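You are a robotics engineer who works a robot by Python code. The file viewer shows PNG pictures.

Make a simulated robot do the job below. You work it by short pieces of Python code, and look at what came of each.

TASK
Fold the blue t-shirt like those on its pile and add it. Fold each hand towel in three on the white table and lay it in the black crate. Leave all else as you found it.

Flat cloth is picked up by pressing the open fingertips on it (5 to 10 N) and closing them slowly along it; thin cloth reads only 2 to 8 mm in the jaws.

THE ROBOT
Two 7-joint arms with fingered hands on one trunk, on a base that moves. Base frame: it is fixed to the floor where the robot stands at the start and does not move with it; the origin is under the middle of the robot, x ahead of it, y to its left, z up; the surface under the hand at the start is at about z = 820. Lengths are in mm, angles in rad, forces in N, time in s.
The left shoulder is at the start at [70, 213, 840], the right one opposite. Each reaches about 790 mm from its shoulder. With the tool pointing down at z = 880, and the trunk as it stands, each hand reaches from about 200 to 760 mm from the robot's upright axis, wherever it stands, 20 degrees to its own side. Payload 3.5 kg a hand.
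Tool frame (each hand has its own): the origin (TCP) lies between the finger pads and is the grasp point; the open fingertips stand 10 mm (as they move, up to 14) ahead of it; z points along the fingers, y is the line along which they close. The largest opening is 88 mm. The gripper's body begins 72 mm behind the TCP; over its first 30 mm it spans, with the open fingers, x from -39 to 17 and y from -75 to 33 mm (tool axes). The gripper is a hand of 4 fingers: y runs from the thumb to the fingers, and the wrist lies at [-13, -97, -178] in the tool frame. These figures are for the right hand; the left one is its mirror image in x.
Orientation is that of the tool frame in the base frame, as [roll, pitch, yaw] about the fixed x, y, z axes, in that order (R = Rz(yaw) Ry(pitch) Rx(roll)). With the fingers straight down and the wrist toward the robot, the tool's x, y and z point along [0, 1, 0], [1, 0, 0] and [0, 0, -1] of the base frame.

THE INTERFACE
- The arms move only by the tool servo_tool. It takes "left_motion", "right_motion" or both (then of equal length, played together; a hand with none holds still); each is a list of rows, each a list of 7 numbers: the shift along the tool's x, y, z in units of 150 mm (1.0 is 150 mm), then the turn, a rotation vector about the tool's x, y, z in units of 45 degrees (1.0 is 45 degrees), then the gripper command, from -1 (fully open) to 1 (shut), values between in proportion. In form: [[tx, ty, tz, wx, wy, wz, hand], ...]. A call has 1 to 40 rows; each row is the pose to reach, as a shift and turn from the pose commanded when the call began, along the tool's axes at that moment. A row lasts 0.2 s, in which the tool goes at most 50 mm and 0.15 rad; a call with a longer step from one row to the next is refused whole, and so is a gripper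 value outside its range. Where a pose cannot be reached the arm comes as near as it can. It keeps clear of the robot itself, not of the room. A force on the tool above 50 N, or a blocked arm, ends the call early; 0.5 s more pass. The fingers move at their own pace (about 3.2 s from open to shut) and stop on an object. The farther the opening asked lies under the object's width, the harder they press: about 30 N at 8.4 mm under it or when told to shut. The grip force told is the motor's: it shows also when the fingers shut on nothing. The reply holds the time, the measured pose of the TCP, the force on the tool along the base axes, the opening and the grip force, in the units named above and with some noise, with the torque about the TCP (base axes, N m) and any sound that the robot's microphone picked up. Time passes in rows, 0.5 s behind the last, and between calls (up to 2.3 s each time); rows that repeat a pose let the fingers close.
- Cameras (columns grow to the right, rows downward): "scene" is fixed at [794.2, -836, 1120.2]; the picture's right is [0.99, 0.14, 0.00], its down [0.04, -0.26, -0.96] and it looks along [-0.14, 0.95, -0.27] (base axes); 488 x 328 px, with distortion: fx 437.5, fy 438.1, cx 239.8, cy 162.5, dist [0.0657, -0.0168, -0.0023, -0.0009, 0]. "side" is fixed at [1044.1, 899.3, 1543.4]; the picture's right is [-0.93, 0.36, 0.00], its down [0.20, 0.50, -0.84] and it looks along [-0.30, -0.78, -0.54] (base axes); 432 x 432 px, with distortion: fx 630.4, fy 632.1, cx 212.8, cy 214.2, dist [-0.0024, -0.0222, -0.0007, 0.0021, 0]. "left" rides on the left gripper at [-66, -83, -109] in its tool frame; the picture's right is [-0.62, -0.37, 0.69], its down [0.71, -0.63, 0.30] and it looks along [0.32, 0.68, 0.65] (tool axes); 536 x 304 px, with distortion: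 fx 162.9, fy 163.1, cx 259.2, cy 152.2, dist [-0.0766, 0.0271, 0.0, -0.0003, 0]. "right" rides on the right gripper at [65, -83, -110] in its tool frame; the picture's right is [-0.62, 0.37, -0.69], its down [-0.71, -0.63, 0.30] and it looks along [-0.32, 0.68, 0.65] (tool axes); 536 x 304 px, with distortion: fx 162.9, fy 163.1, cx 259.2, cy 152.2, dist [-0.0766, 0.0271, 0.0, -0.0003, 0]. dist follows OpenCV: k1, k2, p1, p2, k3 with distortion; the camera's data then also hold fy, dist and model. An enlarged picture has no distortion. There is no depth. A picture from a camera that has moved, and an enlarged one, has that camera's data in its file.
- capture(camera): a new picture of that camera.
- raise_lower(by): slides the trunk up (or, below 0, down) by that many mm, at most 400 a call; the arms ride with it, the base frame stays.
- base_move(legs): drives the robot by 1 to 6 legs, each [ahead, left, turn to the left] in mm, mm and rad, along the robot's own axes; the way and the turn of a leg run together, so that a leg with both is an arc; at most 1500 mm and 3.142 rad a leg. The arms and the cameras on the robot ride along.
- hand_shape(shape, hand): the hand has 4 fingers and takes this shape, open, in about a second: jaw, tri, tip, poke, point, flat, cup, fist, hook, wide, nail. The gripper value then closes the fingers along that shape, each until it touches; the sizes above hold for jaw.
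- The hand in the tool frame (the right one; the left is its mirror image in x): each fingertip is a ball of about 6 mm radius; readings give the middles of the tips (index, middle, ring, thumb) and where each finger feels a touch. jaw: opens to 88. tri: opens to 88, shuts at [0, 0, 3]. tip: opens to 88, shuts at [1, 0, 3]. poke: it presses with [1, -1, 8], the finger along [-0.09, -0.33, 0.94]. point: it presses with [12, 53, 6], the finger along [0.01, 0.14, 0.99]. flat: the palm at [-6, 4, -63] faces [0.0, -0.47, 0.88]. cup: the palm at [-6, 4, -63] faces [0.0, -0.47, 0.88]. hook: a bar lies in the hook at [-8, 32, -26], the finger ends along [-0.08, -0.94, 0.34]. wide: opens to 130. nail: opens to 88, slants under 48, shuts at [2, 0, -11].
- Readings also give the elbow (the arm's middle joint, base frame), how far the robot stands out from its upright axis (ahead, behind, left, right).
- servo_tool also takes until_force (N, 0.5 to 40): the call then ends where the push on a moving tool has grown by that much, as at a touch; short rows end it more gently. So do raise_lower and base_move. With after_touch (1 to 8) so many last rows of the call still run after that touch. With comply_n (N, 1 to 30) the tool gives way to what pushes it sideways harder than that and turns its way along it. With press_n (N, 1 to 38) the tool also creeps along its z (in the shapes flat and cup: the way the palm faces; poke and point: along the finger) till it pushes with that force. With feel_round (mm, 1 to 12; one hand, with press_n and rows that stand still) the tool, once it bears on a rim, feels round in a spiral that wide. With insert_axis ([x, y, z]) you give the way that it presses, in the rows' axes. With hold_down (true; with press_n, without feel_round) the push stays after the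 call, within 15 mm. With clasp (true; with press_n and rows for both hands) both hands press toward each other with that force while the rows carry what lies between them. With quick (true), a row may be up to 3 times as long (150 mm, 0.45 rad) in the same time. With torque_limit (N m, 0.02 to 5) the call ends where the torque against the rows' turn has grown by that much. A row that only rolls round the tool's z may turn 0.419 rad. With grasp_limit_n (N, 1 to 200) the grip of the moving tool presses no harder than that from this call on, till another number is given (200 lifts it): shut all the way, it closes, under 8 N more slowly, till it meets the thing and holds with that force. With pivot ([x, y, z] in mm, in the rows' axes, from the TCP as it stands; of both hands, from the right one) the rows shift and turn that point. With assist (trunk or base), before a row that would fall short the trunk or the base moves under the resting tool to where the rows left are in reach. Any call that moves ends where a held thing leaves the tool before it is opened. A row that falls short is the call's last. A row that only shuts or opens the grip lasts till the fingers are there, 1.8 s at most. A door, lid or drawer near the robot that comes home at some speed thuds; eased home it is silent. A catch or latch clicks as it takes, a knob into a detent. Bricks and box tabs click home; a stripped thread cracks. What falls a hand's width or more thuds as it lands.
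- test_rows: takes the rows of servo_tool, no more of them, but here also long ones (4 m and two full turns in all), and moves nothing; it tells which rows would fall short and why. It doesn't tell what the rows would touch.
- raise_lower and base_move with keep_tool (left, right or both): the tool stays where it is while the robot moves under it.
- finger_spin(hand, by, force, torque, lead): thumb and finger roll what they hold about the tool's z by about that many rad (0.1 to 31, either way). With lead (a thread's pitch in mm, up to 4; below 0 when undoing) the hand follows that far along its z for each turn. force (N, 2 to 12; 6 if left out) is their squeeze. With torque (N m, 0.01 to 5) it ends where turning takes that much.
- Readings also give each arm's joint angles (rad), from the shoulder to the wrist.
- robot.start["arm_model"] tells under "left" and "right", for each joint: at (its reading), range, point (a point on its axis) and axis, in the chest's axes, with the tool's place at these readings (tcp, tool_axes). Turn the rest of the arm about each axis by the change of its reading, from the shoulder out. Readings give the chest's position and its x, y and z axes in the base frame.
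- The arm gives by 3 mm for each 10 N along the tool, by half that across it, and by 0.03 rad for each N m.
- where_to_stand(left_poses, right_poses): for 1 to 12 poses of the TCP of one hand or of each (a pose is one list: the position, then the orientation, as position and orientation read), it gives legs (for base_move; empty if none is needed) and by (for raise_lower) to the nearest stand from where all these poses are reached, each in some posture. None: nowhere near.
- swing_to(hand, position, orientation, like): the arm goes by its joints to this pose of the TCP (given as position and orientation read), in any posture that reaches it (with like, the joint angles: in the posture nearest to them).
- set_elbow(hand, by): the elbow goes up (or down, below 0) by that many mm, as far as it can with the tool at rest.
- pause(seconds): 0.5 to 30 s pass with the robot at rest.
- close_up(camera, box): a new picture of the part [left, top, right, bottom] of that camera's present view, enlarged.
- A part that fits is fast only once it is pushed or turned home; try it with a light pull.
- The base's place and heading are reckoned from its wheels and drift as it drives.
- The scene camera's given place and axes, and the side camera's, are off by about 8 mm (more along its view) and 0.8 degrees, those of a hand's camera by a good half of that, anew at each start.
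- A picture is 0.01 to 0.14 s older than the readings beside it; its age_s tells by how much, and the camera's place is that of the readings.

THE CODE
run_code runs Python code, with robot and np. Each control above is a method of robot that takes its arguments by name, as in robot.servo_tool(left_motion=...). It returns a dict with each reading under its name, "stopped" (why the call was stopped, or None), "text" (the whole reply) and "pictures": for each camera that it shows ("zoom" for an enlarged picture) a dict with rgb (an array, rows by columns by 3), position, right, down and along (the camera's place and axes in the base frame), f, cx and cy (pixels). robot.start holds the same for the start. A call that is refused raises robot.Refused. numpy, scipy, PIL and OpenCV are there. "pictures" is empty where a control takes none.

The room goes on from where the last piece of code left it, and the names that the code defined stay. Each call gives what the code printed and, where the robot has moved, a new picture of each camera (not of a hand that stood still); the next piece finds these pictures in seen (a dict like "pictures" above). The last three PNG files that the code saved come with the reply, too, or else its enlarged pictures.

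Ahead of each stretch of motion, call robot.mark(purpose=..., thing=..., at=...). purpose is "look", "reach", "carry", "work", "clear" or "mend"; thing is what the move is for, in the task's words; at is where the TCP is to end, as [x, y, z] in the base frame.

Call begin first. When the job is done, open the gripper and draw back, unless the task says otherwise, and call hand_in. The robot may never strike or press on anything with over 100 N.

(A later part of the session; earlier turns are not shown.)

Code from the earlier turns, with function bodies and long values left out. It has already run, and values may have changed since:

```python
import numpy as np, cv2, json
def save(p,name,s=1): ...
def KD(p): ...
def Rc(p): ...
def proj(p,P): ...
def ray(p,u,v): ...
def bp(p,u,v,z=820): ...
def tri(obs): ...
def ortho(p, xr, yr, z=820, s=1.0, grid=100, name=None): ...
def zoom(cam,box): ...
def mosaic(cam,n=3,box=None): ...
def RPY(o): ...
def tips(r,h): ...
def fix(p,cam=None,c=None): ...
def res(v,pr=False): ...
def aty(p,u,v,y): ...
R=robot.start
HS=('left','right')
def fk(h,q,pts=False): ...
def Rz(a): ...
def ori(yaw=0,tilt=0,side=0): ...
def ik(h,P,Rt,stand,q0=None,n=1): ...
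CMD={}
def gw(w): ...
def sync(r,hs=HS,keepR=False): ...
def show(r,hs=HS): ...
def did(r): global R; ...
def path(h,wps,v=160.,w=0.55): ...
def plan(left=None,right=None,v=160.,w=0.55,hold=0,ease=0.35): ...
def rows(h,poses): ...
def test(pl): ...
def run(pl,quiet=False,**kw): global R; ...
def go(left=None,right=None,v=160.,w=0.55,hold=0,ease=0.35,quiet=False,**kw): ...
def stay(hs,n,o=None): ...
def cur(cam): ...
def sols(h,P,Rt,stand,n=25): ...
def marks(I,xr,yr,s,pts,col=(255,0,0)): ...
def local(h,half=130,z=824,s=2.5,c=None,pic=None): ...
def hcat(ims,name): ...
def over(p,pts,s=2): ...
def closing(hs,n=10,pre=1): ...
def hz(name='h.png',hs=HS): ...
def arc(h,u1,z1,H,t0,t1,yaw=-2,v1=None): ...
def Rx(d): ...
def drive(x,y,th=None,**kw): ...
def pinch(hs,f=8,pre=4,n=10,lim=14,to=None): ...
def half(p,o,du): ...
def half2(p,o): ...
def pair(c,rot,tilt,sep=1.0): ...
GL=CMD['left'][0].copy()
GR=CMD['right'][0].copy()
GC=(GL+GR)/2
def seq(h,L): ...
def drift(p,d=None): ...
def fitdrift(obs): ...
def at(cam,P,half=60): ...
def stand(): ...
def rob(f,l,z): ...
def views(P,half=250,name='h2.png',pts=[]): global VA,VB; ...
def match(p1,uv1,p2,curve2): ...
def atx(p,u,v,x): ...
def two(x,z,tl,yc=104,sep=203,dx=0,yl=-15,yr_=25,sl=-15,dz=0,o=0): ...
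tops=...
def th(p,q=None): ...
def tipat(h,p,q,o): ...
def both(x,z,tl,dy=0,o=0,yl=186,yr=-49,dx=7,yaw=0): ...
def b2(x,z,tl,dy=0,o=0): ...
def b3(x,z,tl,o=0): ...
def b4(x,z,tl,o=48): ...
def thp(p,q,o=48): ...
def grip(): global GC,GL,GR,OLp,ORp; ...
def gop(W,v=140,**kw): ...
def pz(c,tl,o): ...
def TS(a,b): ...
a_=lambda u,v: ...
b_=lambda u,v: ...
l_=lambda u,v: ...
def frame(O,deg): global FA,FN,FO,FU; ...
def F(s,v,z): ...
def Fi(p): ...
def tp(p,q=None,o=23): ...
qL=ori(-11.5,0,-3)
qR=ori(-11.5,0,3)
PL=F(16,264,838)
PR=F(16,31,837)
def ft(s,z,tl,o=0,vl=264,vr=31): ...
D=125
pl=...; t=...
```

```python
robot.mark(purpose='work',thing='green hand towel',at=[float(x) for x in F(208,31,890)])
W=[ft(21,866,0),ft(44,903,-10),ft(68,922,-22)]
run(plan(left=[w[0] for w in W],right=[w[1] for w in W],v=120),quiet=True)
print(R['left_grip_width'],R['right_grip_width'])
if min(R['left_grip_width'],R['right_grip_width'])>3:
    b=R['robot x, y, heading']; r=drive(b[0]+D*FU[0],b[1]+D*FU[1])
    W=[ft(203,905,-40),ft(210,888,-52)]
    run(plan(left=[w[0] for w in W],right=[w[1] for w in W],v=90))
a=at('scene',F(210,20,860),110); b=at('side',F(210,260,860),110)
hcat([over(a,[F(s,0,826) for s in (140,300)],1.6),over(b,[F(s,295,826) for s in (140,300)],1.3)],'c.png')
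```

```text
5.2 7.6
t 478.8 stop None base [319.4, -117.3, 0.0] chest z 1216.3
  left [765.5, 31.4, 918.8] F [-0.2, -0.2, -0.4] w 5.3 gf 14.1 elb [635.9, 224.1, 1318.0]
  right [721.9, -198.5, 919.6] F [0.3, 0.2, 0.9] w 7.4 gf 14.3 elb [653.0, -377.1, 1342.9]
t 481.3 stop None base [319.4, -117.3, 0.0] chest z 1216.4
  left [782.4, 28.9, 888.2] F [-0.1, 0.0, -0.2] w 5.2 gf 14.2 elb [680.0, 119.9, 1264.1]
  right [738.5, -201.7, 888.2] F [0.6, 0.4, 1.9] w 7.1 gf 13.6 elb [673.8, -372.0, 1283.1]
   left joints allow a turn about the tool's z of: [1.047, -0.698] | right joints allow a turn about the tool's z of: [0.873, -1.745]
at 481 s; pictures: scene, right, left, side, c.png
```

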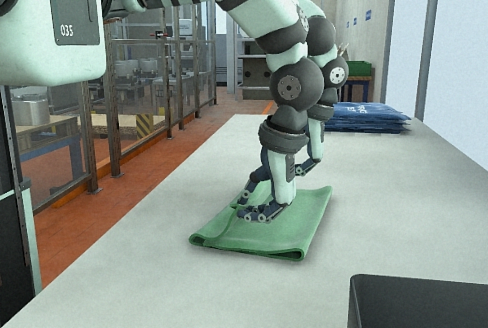

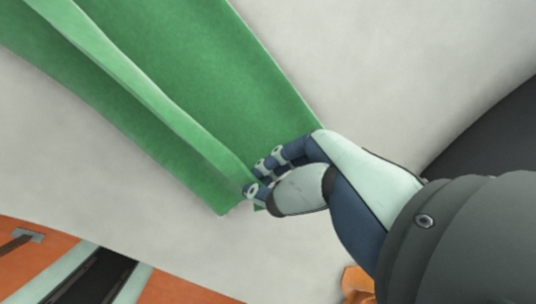

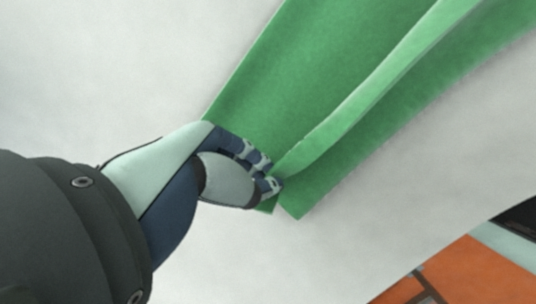

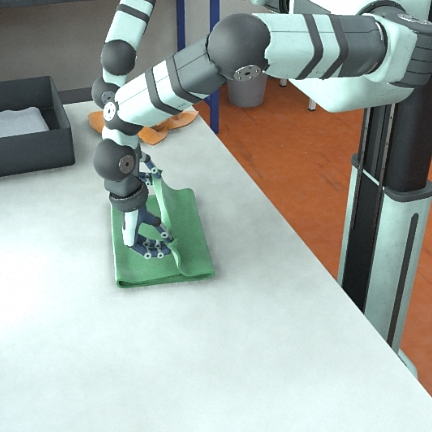

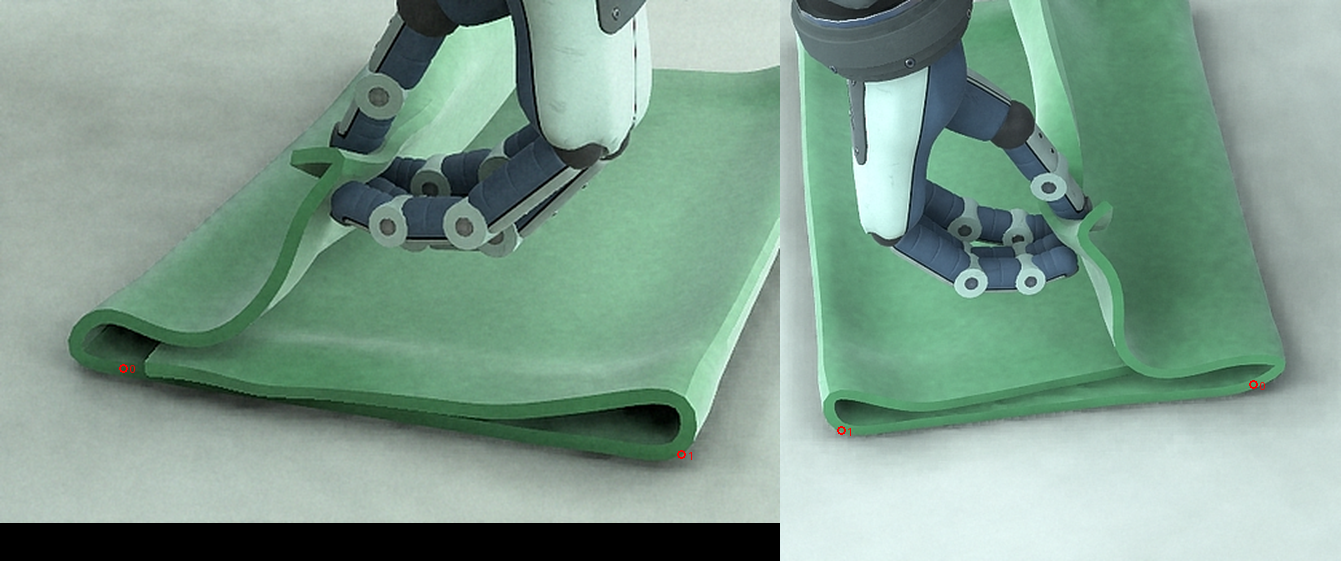

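```python
robot.mark(purpose='work',thing='green hand towel',at=[float(x) for x in F(252,31,876)])
W=[ft(235,880,-55),ft(252,876,-55)]
pl=plan(left=[w[0] for w in W],right=[w[1] for w in W],v=60); t=test(pl)['text']; print(t[:100])
run(pl)
def gl(s0=135,s1=300):
    a=at('scene',F(230,20,860),120); b=at('side',F(230,260,860),120)
    hcat([over(a,[F(s,0,826) for s in (s0,s1)],1.6),over(b,[F(s,295,826) for s in (s0,s1)],1.3)],'c.png')
gl()
```

```text
4 rows: every row is in reach
left fingertips at the last pose, as now bent (base frame): [[826.0, 16.0, 867.0], [827.0, 29.0, 867.0], [829.0, 43.0, 872.0], [819.0, 21.0, 879.0]]
right fingertips at the last pose, as now bent (base frame): [[783.0, -205.0, 868.0], [781.0, -218.0, 867.0], [777.0, -232.0, 871.0], [776.0, -208.0, 880.0]]
every row is in reach
left fingertips at the last pose, as now bent (base frame): [[826.0, 16.0, 867
t 483.5 stop None base [319.4, -117.3, 0.0] chest z 1216.4
  left [823.8, 21.7, 875.8] F [0.2, 0.2, -0.5] w 5.0 gf 13.9 elb [682.0, 57.2, 1210.0]
  right [780.2, -209.0, 876.1] F [0.2, 0.5, 1.8] w 7.1 gf 14.0 elb [681.9, -343.1, 1257.0]
   left joints allow a turn about the tool's z of: [0.698, -0.698] | right joints allow a turn about the tool's z of: [0.698, -1.396]
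at 484 s; pictures: scene, right, left, side, c.png
```

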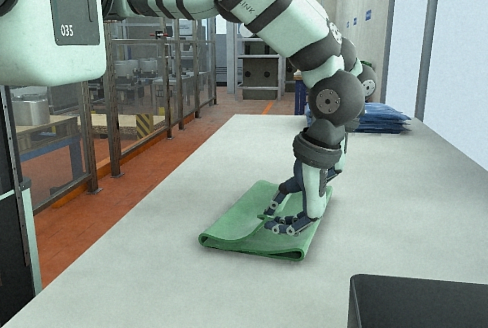

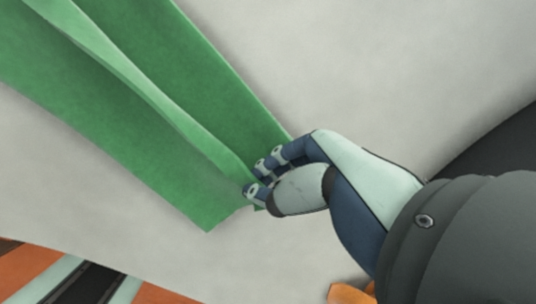

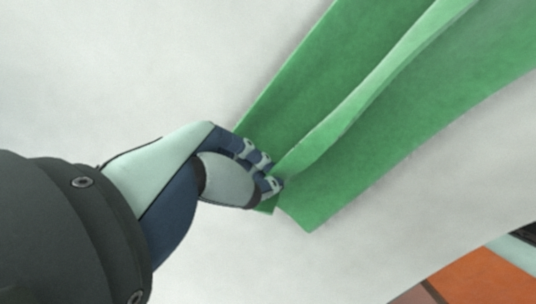

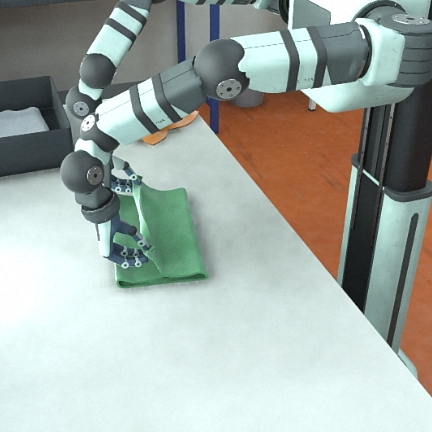

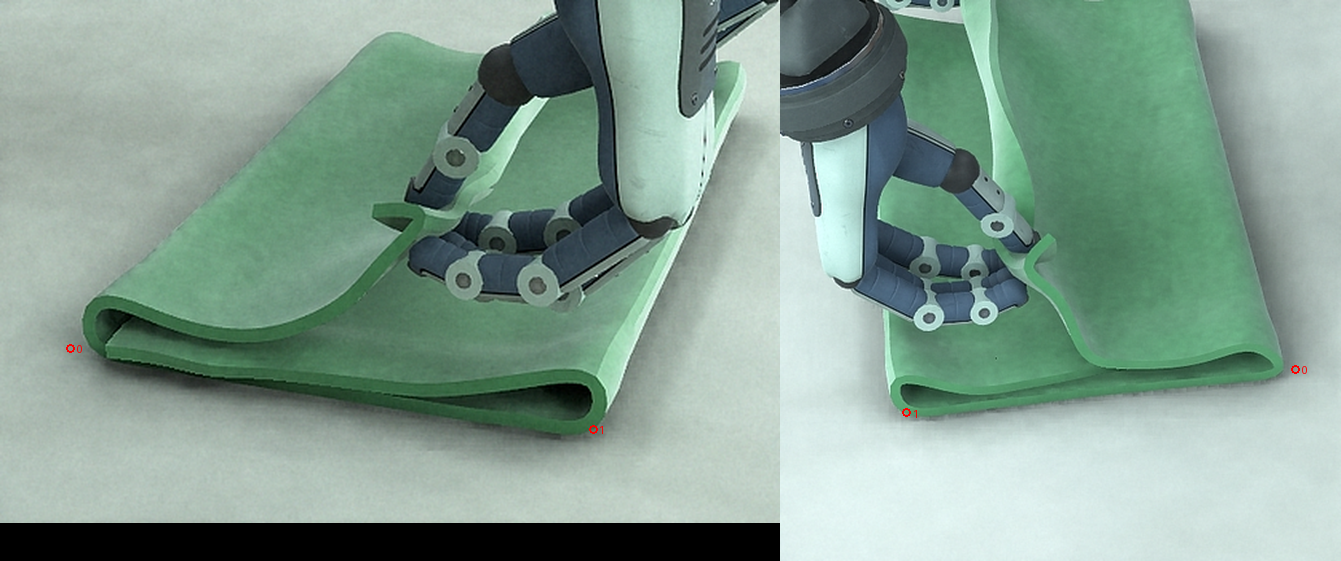

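```python
robot.mark(purpose='clear',thing='green hand towel',at=[float(x) for x in F(305,31,884)])
S={}
for h in HS:
    p,q=CMD[h]; L=[]
    for i,o in enumerate([11,16,21,26,26]):
        L.append((p-q[:,1]*(o-6)/2+FU*1.5*(i+1),q,o))
    v=264 if h=='left' else 31; sd=-3 if h=='left' else 3
    for s,z,tl in [(262,884,-55),(272,883,-53),(283,882,-49),(294,882,-44),(303,883,-38),(308,885,-32),(309,887,-28)]:
        L.append((F(s,v,z),ori(FA,tl,sd),26))
    S[h]=seq(h,L)
t=test(S)['text']; print(t[:100])
if 'every row' in t: run(S)
gl(141,302)
```

```text
12 rows: every row is in reach
left fingertips at the last pose, as now bent (base frame): [[885.0, 4.0, 880.0], [887.0, 18.0, 881.0], [887.0, 32.0, 884.0], [874.0, 10.0, 888.0]]
right fingertips at the last pose, as now bent (base frame): [[842.0, -217.0, 881.0], [841.0, -230.0, 881.0], [835.0, -243.0, 884.0], [830.0, -219.0, 889.0]]
every row is in reach
left fingertips at the last pose, as now bent (base frame): [[885.0, 4.0, 880.
t 487.0 stop None base [319.4, -117.3, 0.0] chest z 1216.0
  left [878.8, 11.2, 887.2] F [-0.2, 0.2, -0.2] w 24.4 gf 0.1 elb [680.1, 136.8, 1256.1]
  right [834.8, -219.3, 887.1] F [0.3, 0.1, 1.1] w 24.1 gf 0.0 elb [671.9, -360.9, 1296.7]
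   left joints allow a turn about the tool's z of: [1.047, -0.873] | right joints allow a turn about the tool's z of: [0.873, -1.92]
at 487 s; pictures: scene, right, left, side, c.png
```

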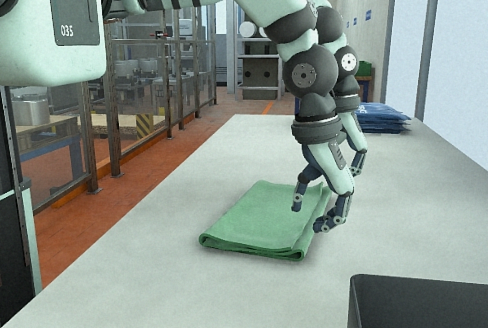

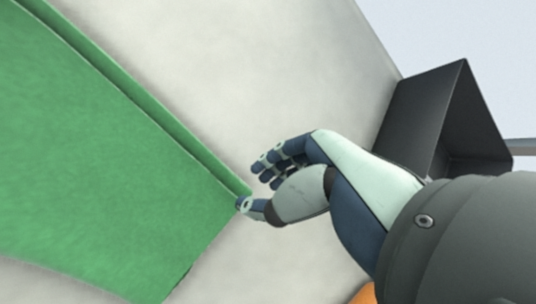

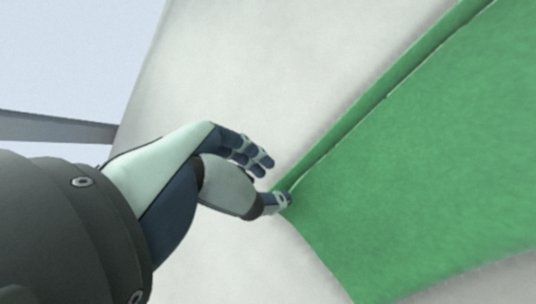

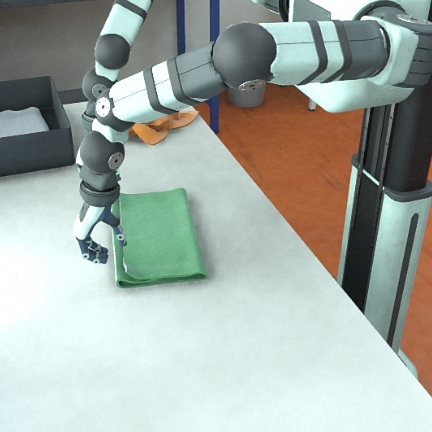

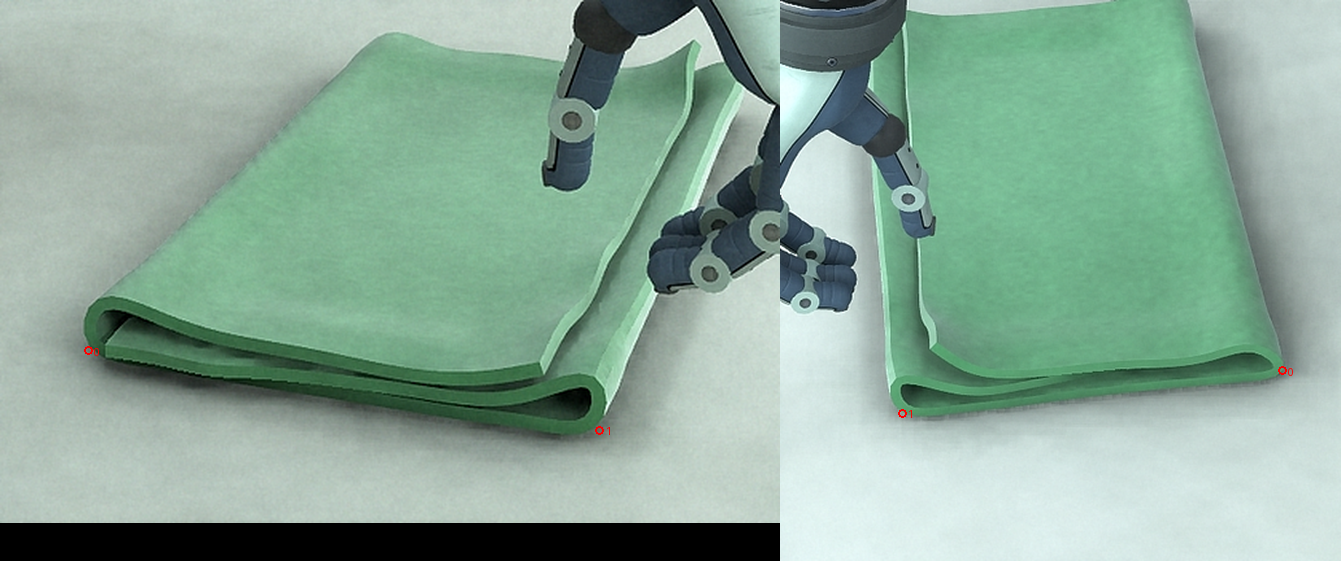

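```python
qL=ori(FA,-13,-3); qR=ori(FA,-13,3)
PL=F(283,248,842); PR=F(283,48,842)
pl=plan(left=[(PL+[6,0,30],qL,50),(PL+[0,0,12],qL,50),(PL,qL,50)],right=[(PR+[6,0,30],qR,50),(PR+[0,0,12],qR,50),(PR,qR,50)],v=45)
t=test(pl)['text']; print(len(pl['left']),t[:400])
hcat([local('left',half=90,z=835,s=3.5),local('right',half=90,z=835,s=3.5)],'d.png')
print(F(302,248,0),F(302,48,0),F(302,0,0),F(302,295,0))
```

```text
7 rows: every row is in reach
left fingertips at the last pose, as now bent (base frame): [[868.0, -9.0, 835.0], [870.0, 5.0, 834.0], [873.0, 18.0, 836.0], [832.0, 3.0, 843.0]]
right fingertips at the last pose, as now bent (base frame): [[832.0, -196.0, 834.0], [829.0, -210.0, 834.0], [827.0, -224.0, 837.0], [794.0, -195.0, 844.0]]
7 every row is in reach
left fingertips at the last pose, as now bent (base frame): [[868.0, -9.0, 835.0], [870.0, 5.0, 834.0], [873.0, 18.0, 836.0], [832.0, 3.0, 843.0]]
right fingertips at the last pose, as now bent (base frame): [[832.0, -196.0, 834.0], [829.0, -210.0, 834.0], [827.0, -224.0, 837.0], [794.0, -195.0, 844.0]]
[869.947  -5.581   0.   ] [ 832.128 -201.973    0.   ] [ 823.052 -249.107    0.   ] [878.835  40.571   0.   ]
at 487 s; pictures: scene, side, d.png
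```

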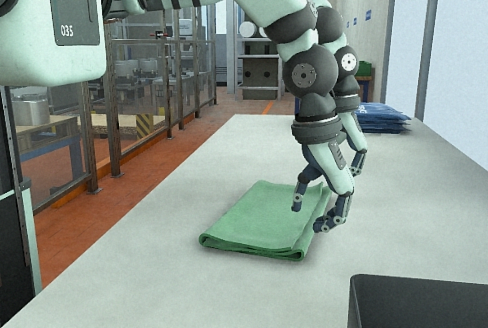

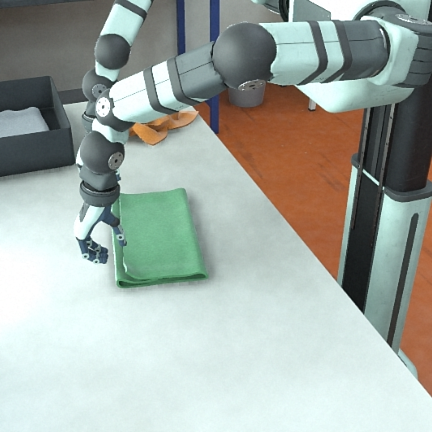

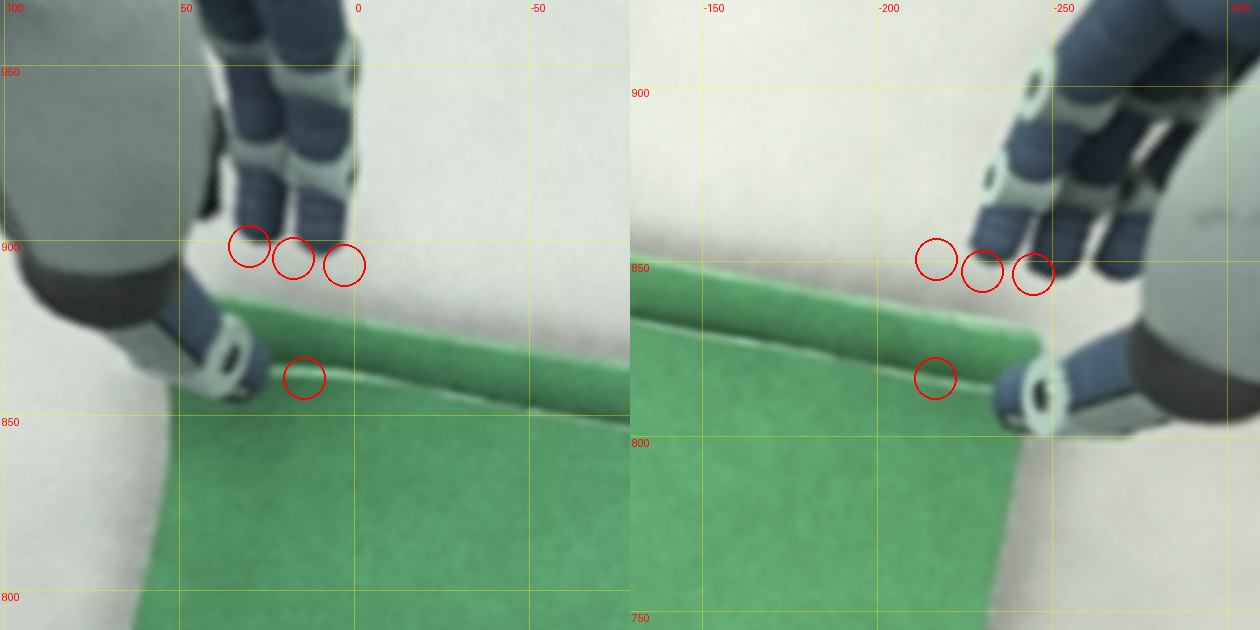

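```python
PL=F(288,249,842); PR=F(288,49,842)
pl=plan(left=[(PL+[6,0,30],qL,50),(PL+[0,0,12],qL,50),(PL,qL,50)],right=[(PR+[6,0,30],qR,50),(PR+[0,0,12],qR,50),(PR,qR,50)],v=45)
robot.mark(purpose='reach',thing='green hand towel',at=[float(x) for x in PR])
run(pl,quiet=True); print(tips(R,'left').round(),tips(R,'right').round())
r=pinch(HS,f=5,pre=3,n=10,lim=14)
a=at('scene',PR,90); b=at('side',PL,90)
hcat([over(a,[],1.6),over(b,[],1.3)],'c.png'); hz('d.png')
```

```text
[[885. -11. 832.]
 [886.   2. 831.]
 [890.  17. 833.]
 [825.   6. 847.]] [[ 848. -199.  831.]
 [ 846. -212.  832.]
 [ 844. -226.  834.]
 [ 787. -192.  848.]]
pressed [([855.6, -0.9, 837.7], [-0.3, -0.1, 5.8]), ([816.9, -196.9, 835.7], [1.0, 0.3, 5.2])]
t 496.6 stop None base [319.4, -117.3, 0.0] chest z 1215.4
  left [855.0, -1.5, 836.5] F [1.5, -0.9, 6.0] w 12.5 gf 14.2 elb [672.1, 180.0, 1237.9]
  right [815.0, -196.4, 834.1] F [-0.7, 1.5, 5.9] w 16.6 gf 13.6 elb [680.0, -340.0, 1269.0]
   left joints allow a turn about the tool's z of: [1.745, -1.222] | right joints allow a turn about the tool's z of: [1.222, -2.443]
[[[-4.3, 10.9, 3.2], [10.2, 11.7, 1.5], [23.3, 8.0, 0.3], [-0.5, -7.4, 0.9]], [[5.1, 12.8, 3.0], [-10.2, 11.7, 1.9], [-22.4, 10.7, 0.3], [1.2, -9.1, 1.2]]]
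at 497 s; pictures: scene, right, left, side, c.png, d.png
```

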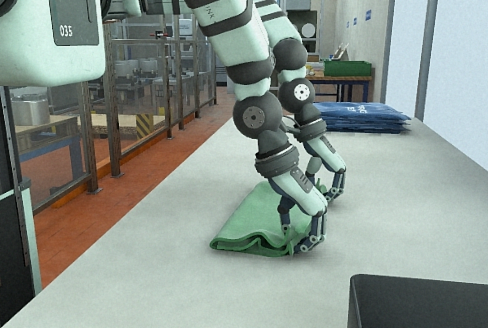

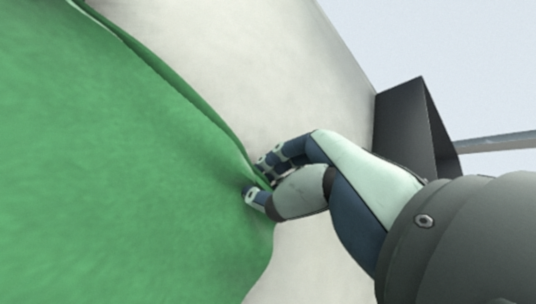

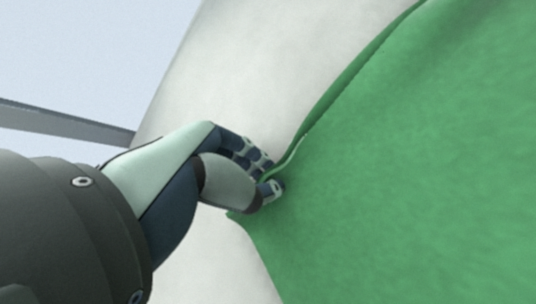

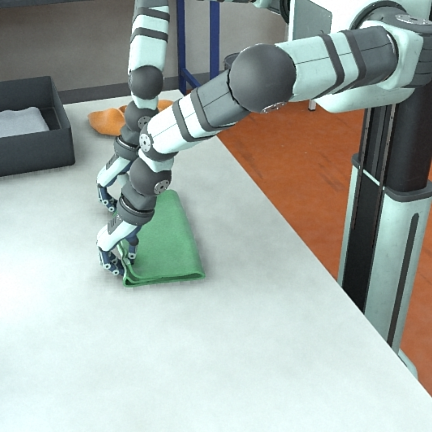

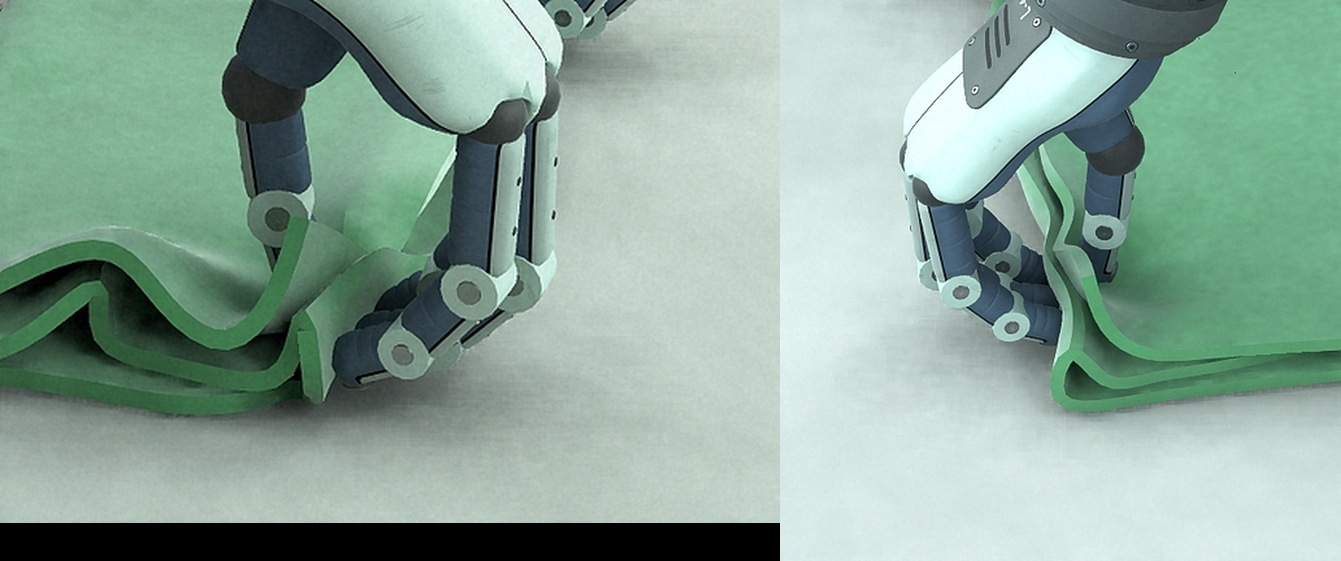

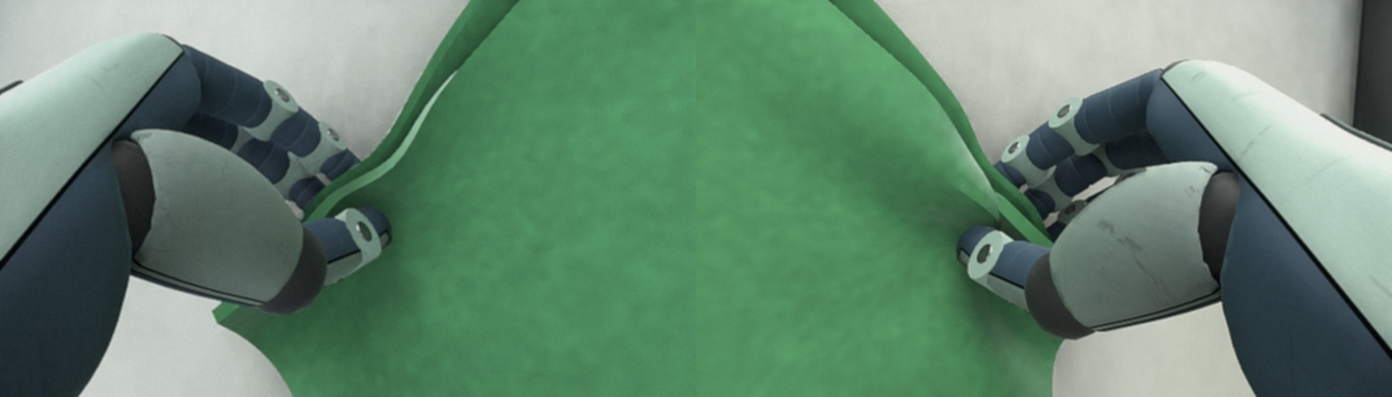

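```python
sync(R,keepR=True); grip(); print(GC,GL-GR)
b=R['robot x, y, heading']
robot.mark(purpose='carry',thing='green hand towel',at=[1043,-737,867])
W=[pair(GC+[-4,0,45],0,4),pair(GC+[-18,-5,125],3,11),pair((b[0]+508,b[1]-25,1050),14,13),pair((b[0]+517,b[1]-49,1100),22.4,13)]
r=gop(W,v=130)
c=(np.array(R['left_position'])+R['right_position'])/2
a=at('scene',c-[0,0,70],190); b_=at('side',c-[0,0,70],190)
hcat([over(a,[],1.6),over(b_,[],1.3)],'c.png')
```

```text
[835.   -98.95 835.3 ] [ 40.  194.9   0. ]
12 rows: every row is in reach
left fingertips at the last pose, as now bent (base frame): [[829.0, -71.0, 1094.0], [826.0, -56.0, 1094.0], [820.0, -44.0, 1095.0], [809.0, -71.0, 1096.0]]
right fingertips at the last pose, as now bent (base frame): [[868.0, -257.0, 1095.0], [870.0, -272.0, 1096.0], [871.0, -286.0, 1097.0], [847.0, -266.0, 1097.0]]
t 499.5 stop None base [319.4, -117.3, 0.0] chest z 1216.2
  left [817.1, -69.8, 1097.2] F [0.4, -1.6, 0.0] w 5.8 gf 14.0 elb [612.9, 131.0, 1408.1]
  right [855.8, -265.7, 1097.9] F [-0.2, 1.9, -0.3] w 10.7 gf 14.6 elb [566.1, -460.0, 1415.0]
   left joints allow a turn about the tool's z of: [4.014, -0.873] | right joints allow a turn about the tool's z of: [1.745, -4.189]
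at 500 s; pictures: scene, right, left, side, c.png
```

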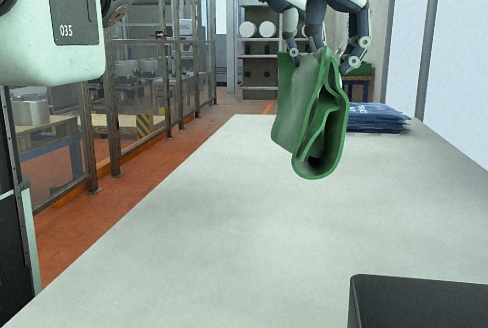

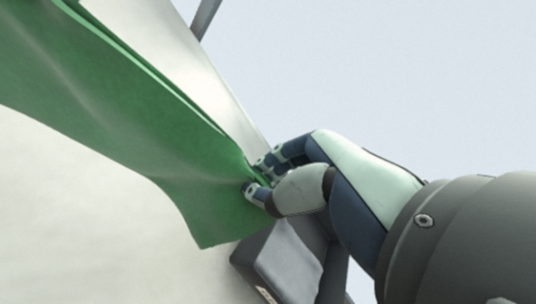

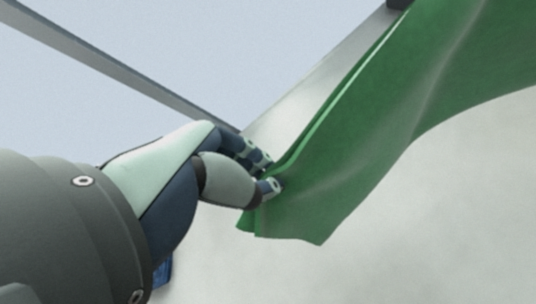

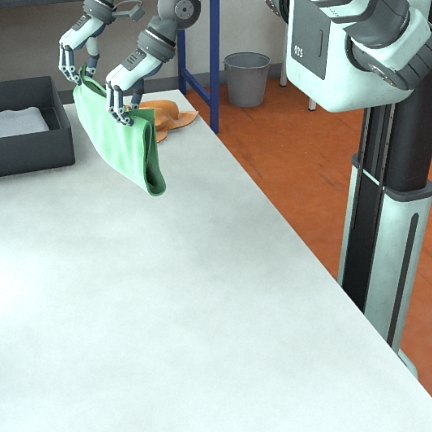

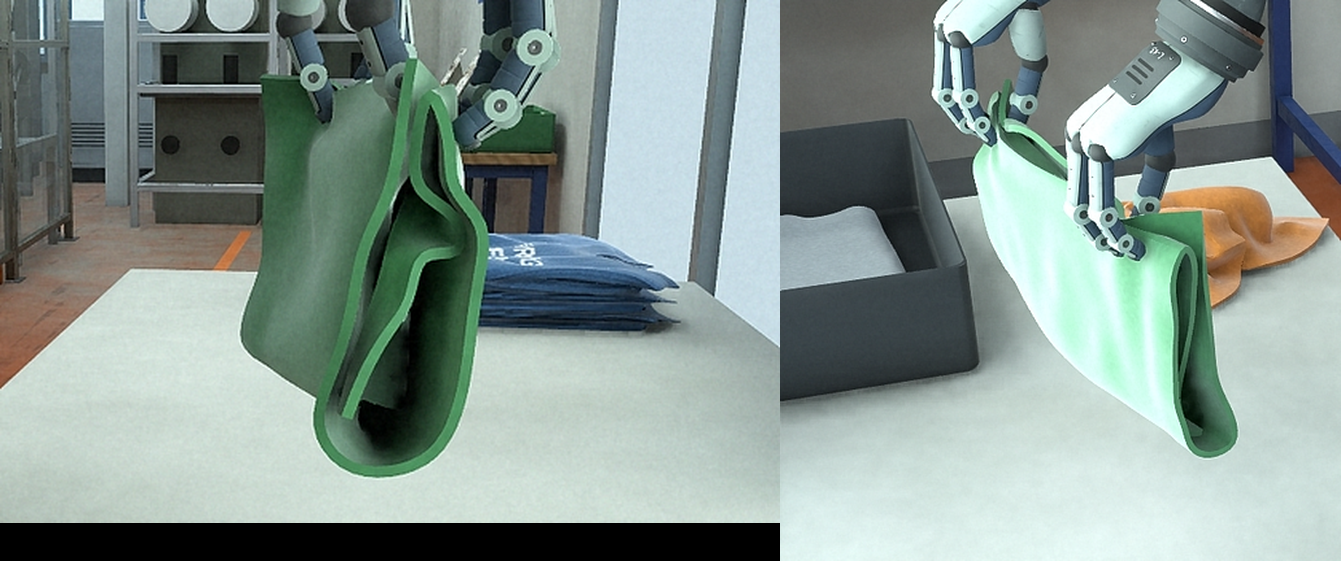

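```python
r=drive(410,-497,-0.27)
c=(np.array(R['left_position'])+R['right_position'])/2; print(c, np.array(R['left_position'])-R['right_position'])
a=at('scene',c-[0,0,70],190); b_=at('side',c-[0,0,120],260)
hcat([over(a,[],1.6),over(b_,[],1.3)],'c.png')
pL=fix(cur('left'),'left'); pR=fix(cur('right'),'right')
hcat([ortho(p,(820,1280),(-880,-400),z=920,s=1.6,grid=50) for p in (pL,pR)],'o.png')
```

```text
t 504.7 stop None base [405.2, -504.5, -0.263] chest z 1216.2
  left [899.6, -586.3, 1097.6] F [0.3, -1.5, 0.0] w 5.6 gf 14.1 elb [753.0, -343.2, 1407.9]
  right [885.7, -785.4, 1099.4] F [0.4, 2.2, -0.4] w 9.4 gf 13.5 elb [556.1, -901.0, 1416.1]
[ 892.65 -685.85 1098.5 ] [ 13.9 199.1  -1.8]
at 505 s; pictures: scene, right, left, side, c.png, o.png
```

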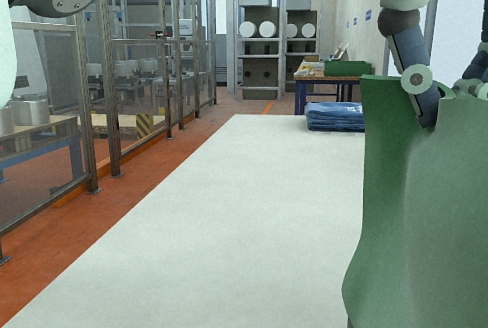

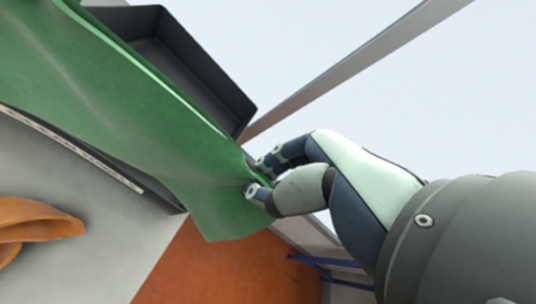

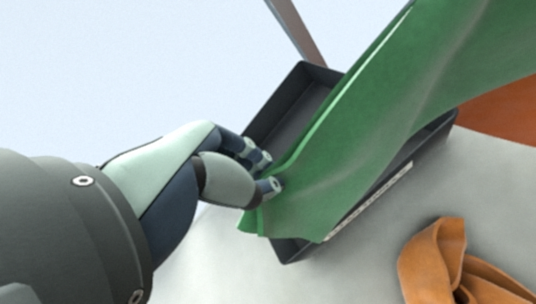

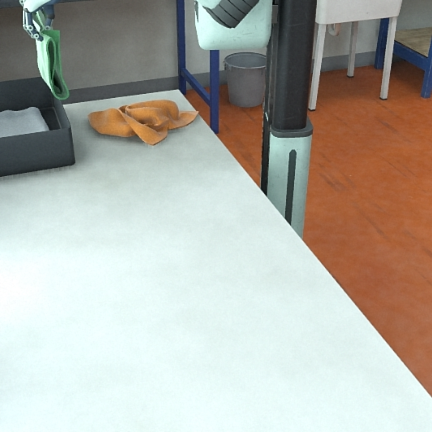

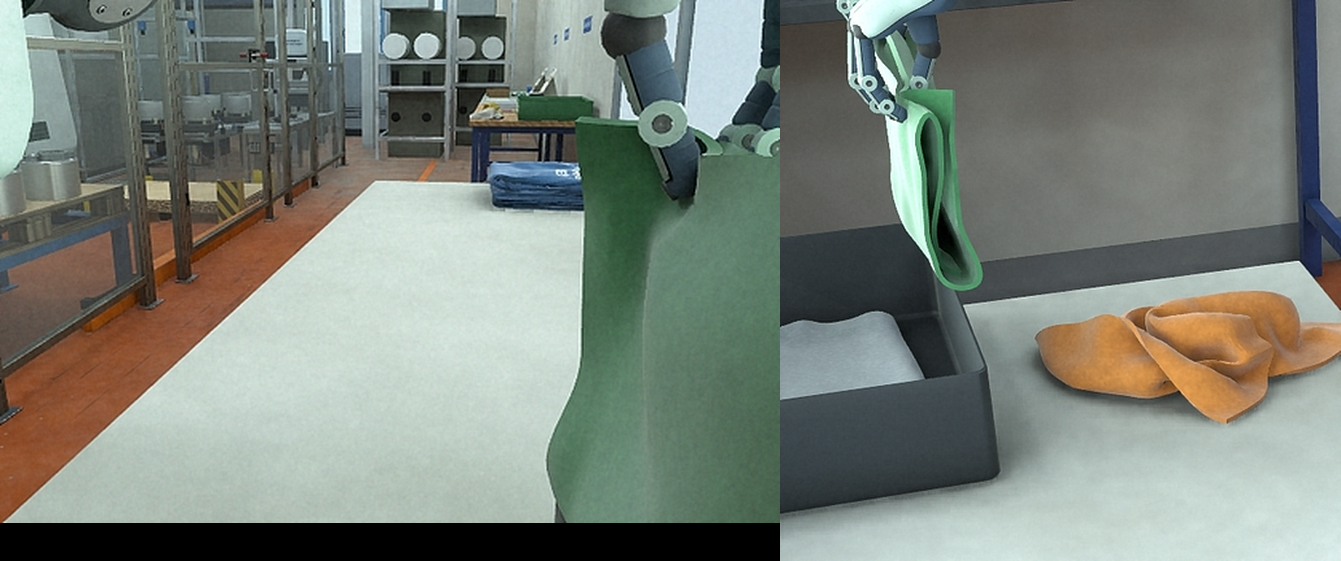

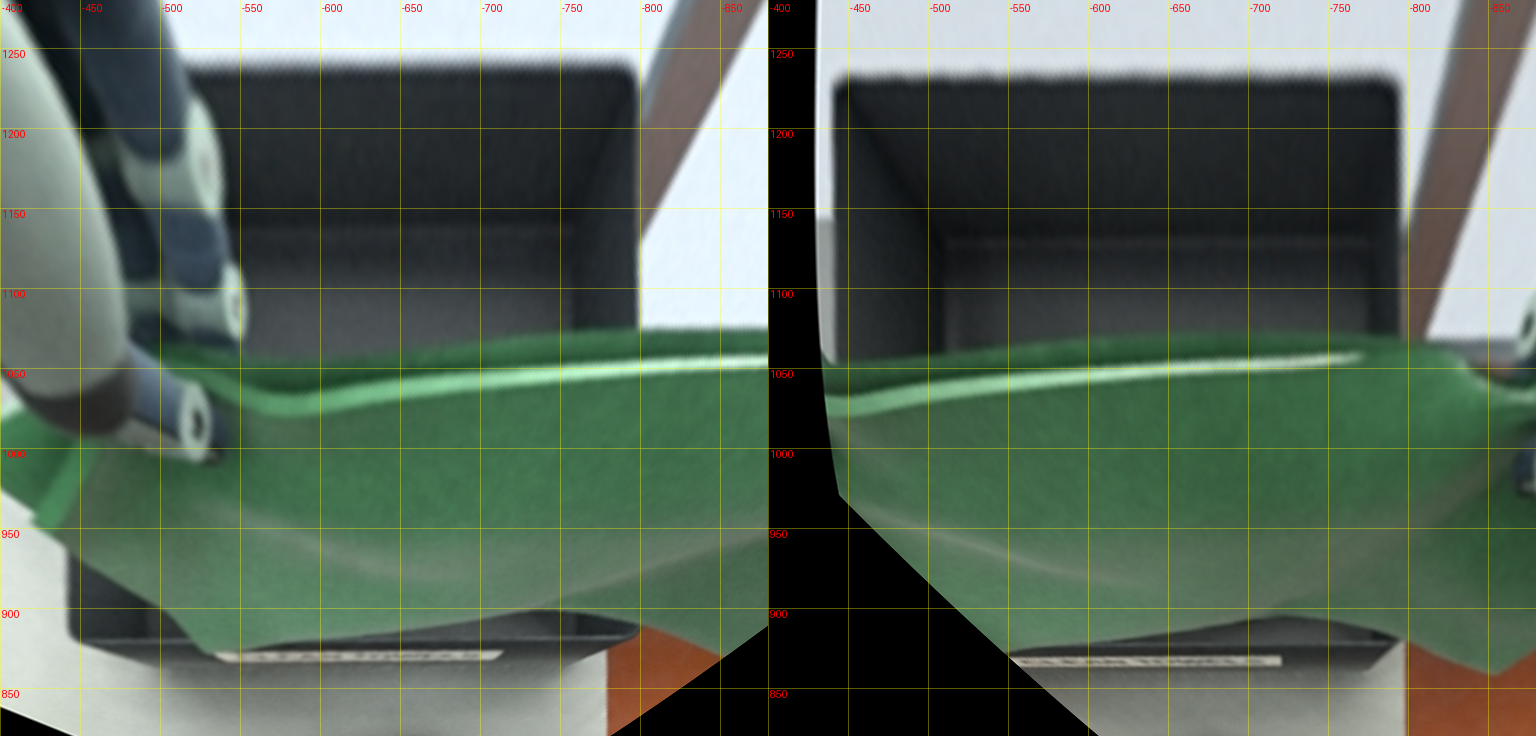

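```python
sync(R,keepR=True); grip(); print(GC)
yc=-621
W=[pair((925,-650,1090),2.5,0),pair((942,yc,1050),4,0),pair((944,yc,1005),4,0),pair((960,yc,970),4,-2),pair((1008,yc,932),4,-6),pair((1040,yc,897),4,-9)]
robot.mark(purpose='carry',thing='green hand towel',at=[1050,yc-100,868])
r=gop(W,v=120)
b_=at('side',(1000,-620,900),200)
hcat([over(b_,[],1.6),over(cur('left'),[],1.6)],'c.png')
```

```text
[ 892.65 -685.85 1098.5 ]
13 rows: every row is in reach
left fingertips at the last pose, as now bent (base frame): [[1049.0, -529.0, 893.0], [1048.0, -514.0, 892.0], [1044.0, -500.0, 894.0], [1034.0, -525.0, 896.0]]
right fingertips at the last pose, as now bent (base frame): [[1051.0, -718.0, 892.0], [1051.0, -732.0, 891.0], [1047.0, -746.0, 894.0], [1034.0, -721.0, 896.0]]
t 509.1 stop None base [405.2, -504.9, -0.263] chest z 1216.4
  left [1040.4, -522.9, 895.9] F [0.2, -1.1, -0.2] w 4.6 gf 14.3 elb [820.0, -340.0, 1264.0]
  right [1041.7, -722.9, 896.1] F [0.2, 1.5, 0.0] w 7.9 gf 13.7 elb [712.0, -765.9, 1223.0]
   left joints allow a turn about the tool's z of: [1.571, -0.698] | right joints allow a turn about the tool's z of: [0.524, -0.524]
at 509 s; pictures: scene, right, left, side, c.png
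```

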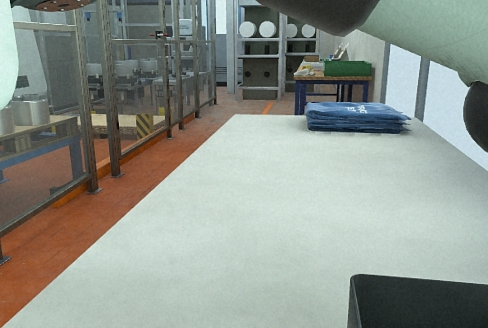

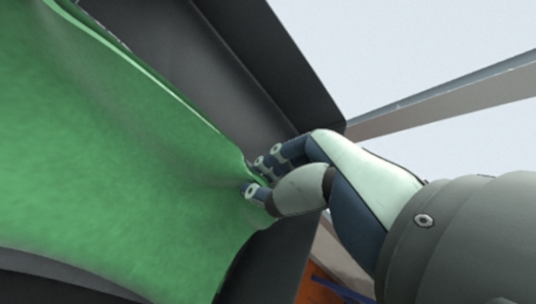

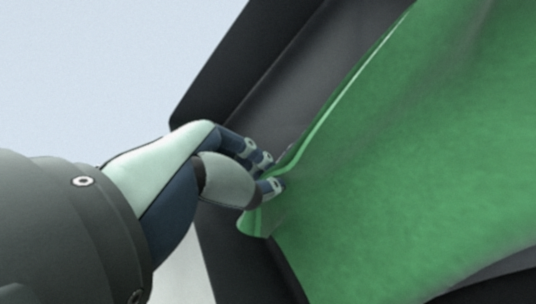

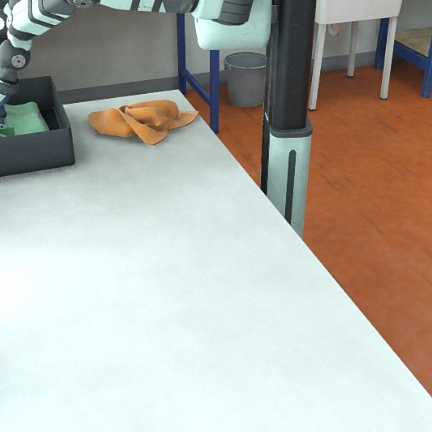

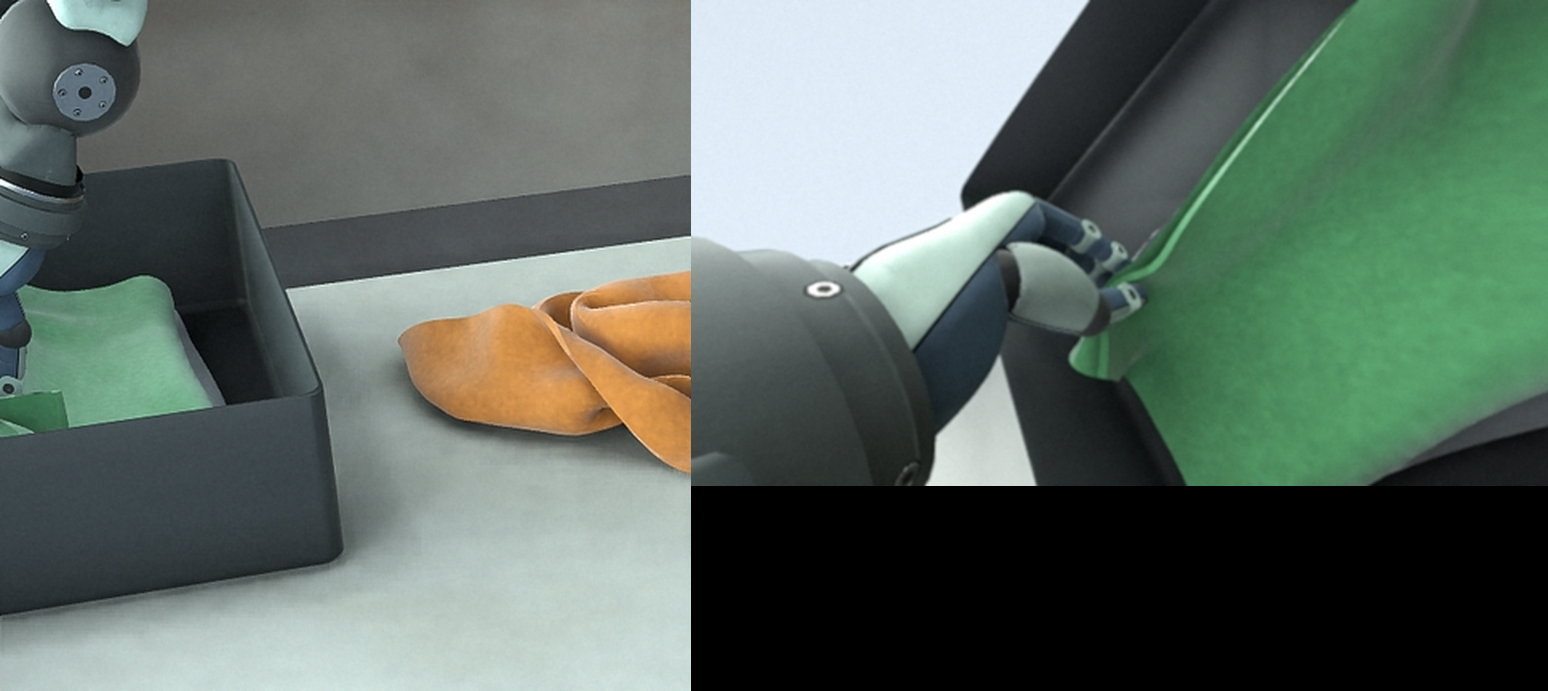

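```python
r=gop([pair((1049,yc,882),4,-11),pair((1053,yc,872),4,-12)],v=50,quiet=True)
print(R['left_wrist_force'],R['right_wrist_force'],R['left_position'],R['right_position'])
robot.mark(purpose='clear',thing='green hand towel',at=[1040,yc-100,990])
S={}
for h in HS:
    p,q=CMD[h]; L=[]
    for i,o in enumerate([11,16,21,26,31,36,40]):
        L.append((p+np.array([1,0,0])*(o-6)/2*0.9+[0,0,2.2*(i+1)],q,o))
    p1=L[-1][0]
    for d in ([3,0,10],[3,0,32],[-4,0,62],[-16,0,88],[-24,0,103],[-26,0,107]): L.append((p1+d,q,40))
    S[h]=seq(h,L)
t=test(S)['text']; print(t[:100])
if 'every row' in t: run(S)
pL=fix(cur('left'),'left'); pR=fix(cur('right'),'right')
hcat([ortho(p,(860,1200),(-820,-420),z=865,s=1.9,grid=50) for p in (pL,pR)],'o.png')
hcat([over(at('side',(1000,-620,900),200),[],1.6)],'c.png')
```

```text
3 rows: right hand would fall short: row 3 (row 3: the arm is stretched; short by 5.0 mm and 0.0 rad; the last pose is in reach with the trunk moved by -50.0 mm; with assist the robot looks for a place from which the rows are in reach)
left fingertips at the last pose, as now bent (base frame): [[1060.0, -529.0, 867.0], [1060.0, -514.0, 867.0], [1056.0, -500.0, 869.0], [1046.0, -525.0, 871.0]]
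right fingertips at the last pose, as now bent (base frame): [[1063.0, -717.0, 865.0], [1063.0, -732.0, 866.0], [1059.0, -746.0, 869.0], [1047.0, -721.0, 871.0]]
right hand would fall short: row 3 (row 3: the arm is stretched; short by 5.0 mm and 0.0 rad; the last pose is in reach with the trunk moved by -50.0 mm; with assist the robot looks for a place from which the rows are in reach)
left fingertips at the last pose, as now bent (base frame): [[1060.0, -529.0, 867.0], [1060.0, -514.0, 867.0], [1056.0, -500.0, 869.0], [1046.0, -525.0, 871.0]]
right fingertips at the last pose, as now bent (base frame): [[1063.0, -717.0, 865.0], [1063.0, -732.0, 866.0],
[0.2, -1.1, -0.2] [0.2, 1.5, 0.0] [1040.4, -522.9, 895.9] [1041.7, -722.9, 896.1]
13 rows: every row is in reach
left fingertips at the last pose, as now bent (base frame): [[1037.0, -529.0, 1015.0], [1037.0, -514.0, 1014.0], [1033.0, -500.0, 1016.0], [1022.0, -525.0, 1018.0]]
right fingertips at the last pose, as now bent (base frame): [[1040.0, -717.0, 1013.0], [1040.0, -732.0, 1013.0], [1035.0, -746.0, 1016.0], [1023.0, -721.0, 1018.0]]
every row is in reach
left fingertips at the last pose, as now bent (base frame): [[1037.0, -529.0, 
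t 512.4 stop None base [405.2, -504.9, -0.263] chest z 1215.9
  left [1029.6, -523.1, 1018.6] F [0.2, 0.3, 0.0] w 37.7 gf 0.0 elb [799.0, -322.0, 1338.0]
  right [1030.3, -723.3, 1018.4] F [0.3, 0.3, 0.3] w 38.0 gf 0.1 elb [692.0, -781.9, 1316.1]
   left joints allow a turn about the tool's z of: [1.92, -0.873] | right joints allow a turn about the tool's z of: [0.698, -0.873]
at 512 s; pictures: scene, right, left, side, o.png, c.png
```

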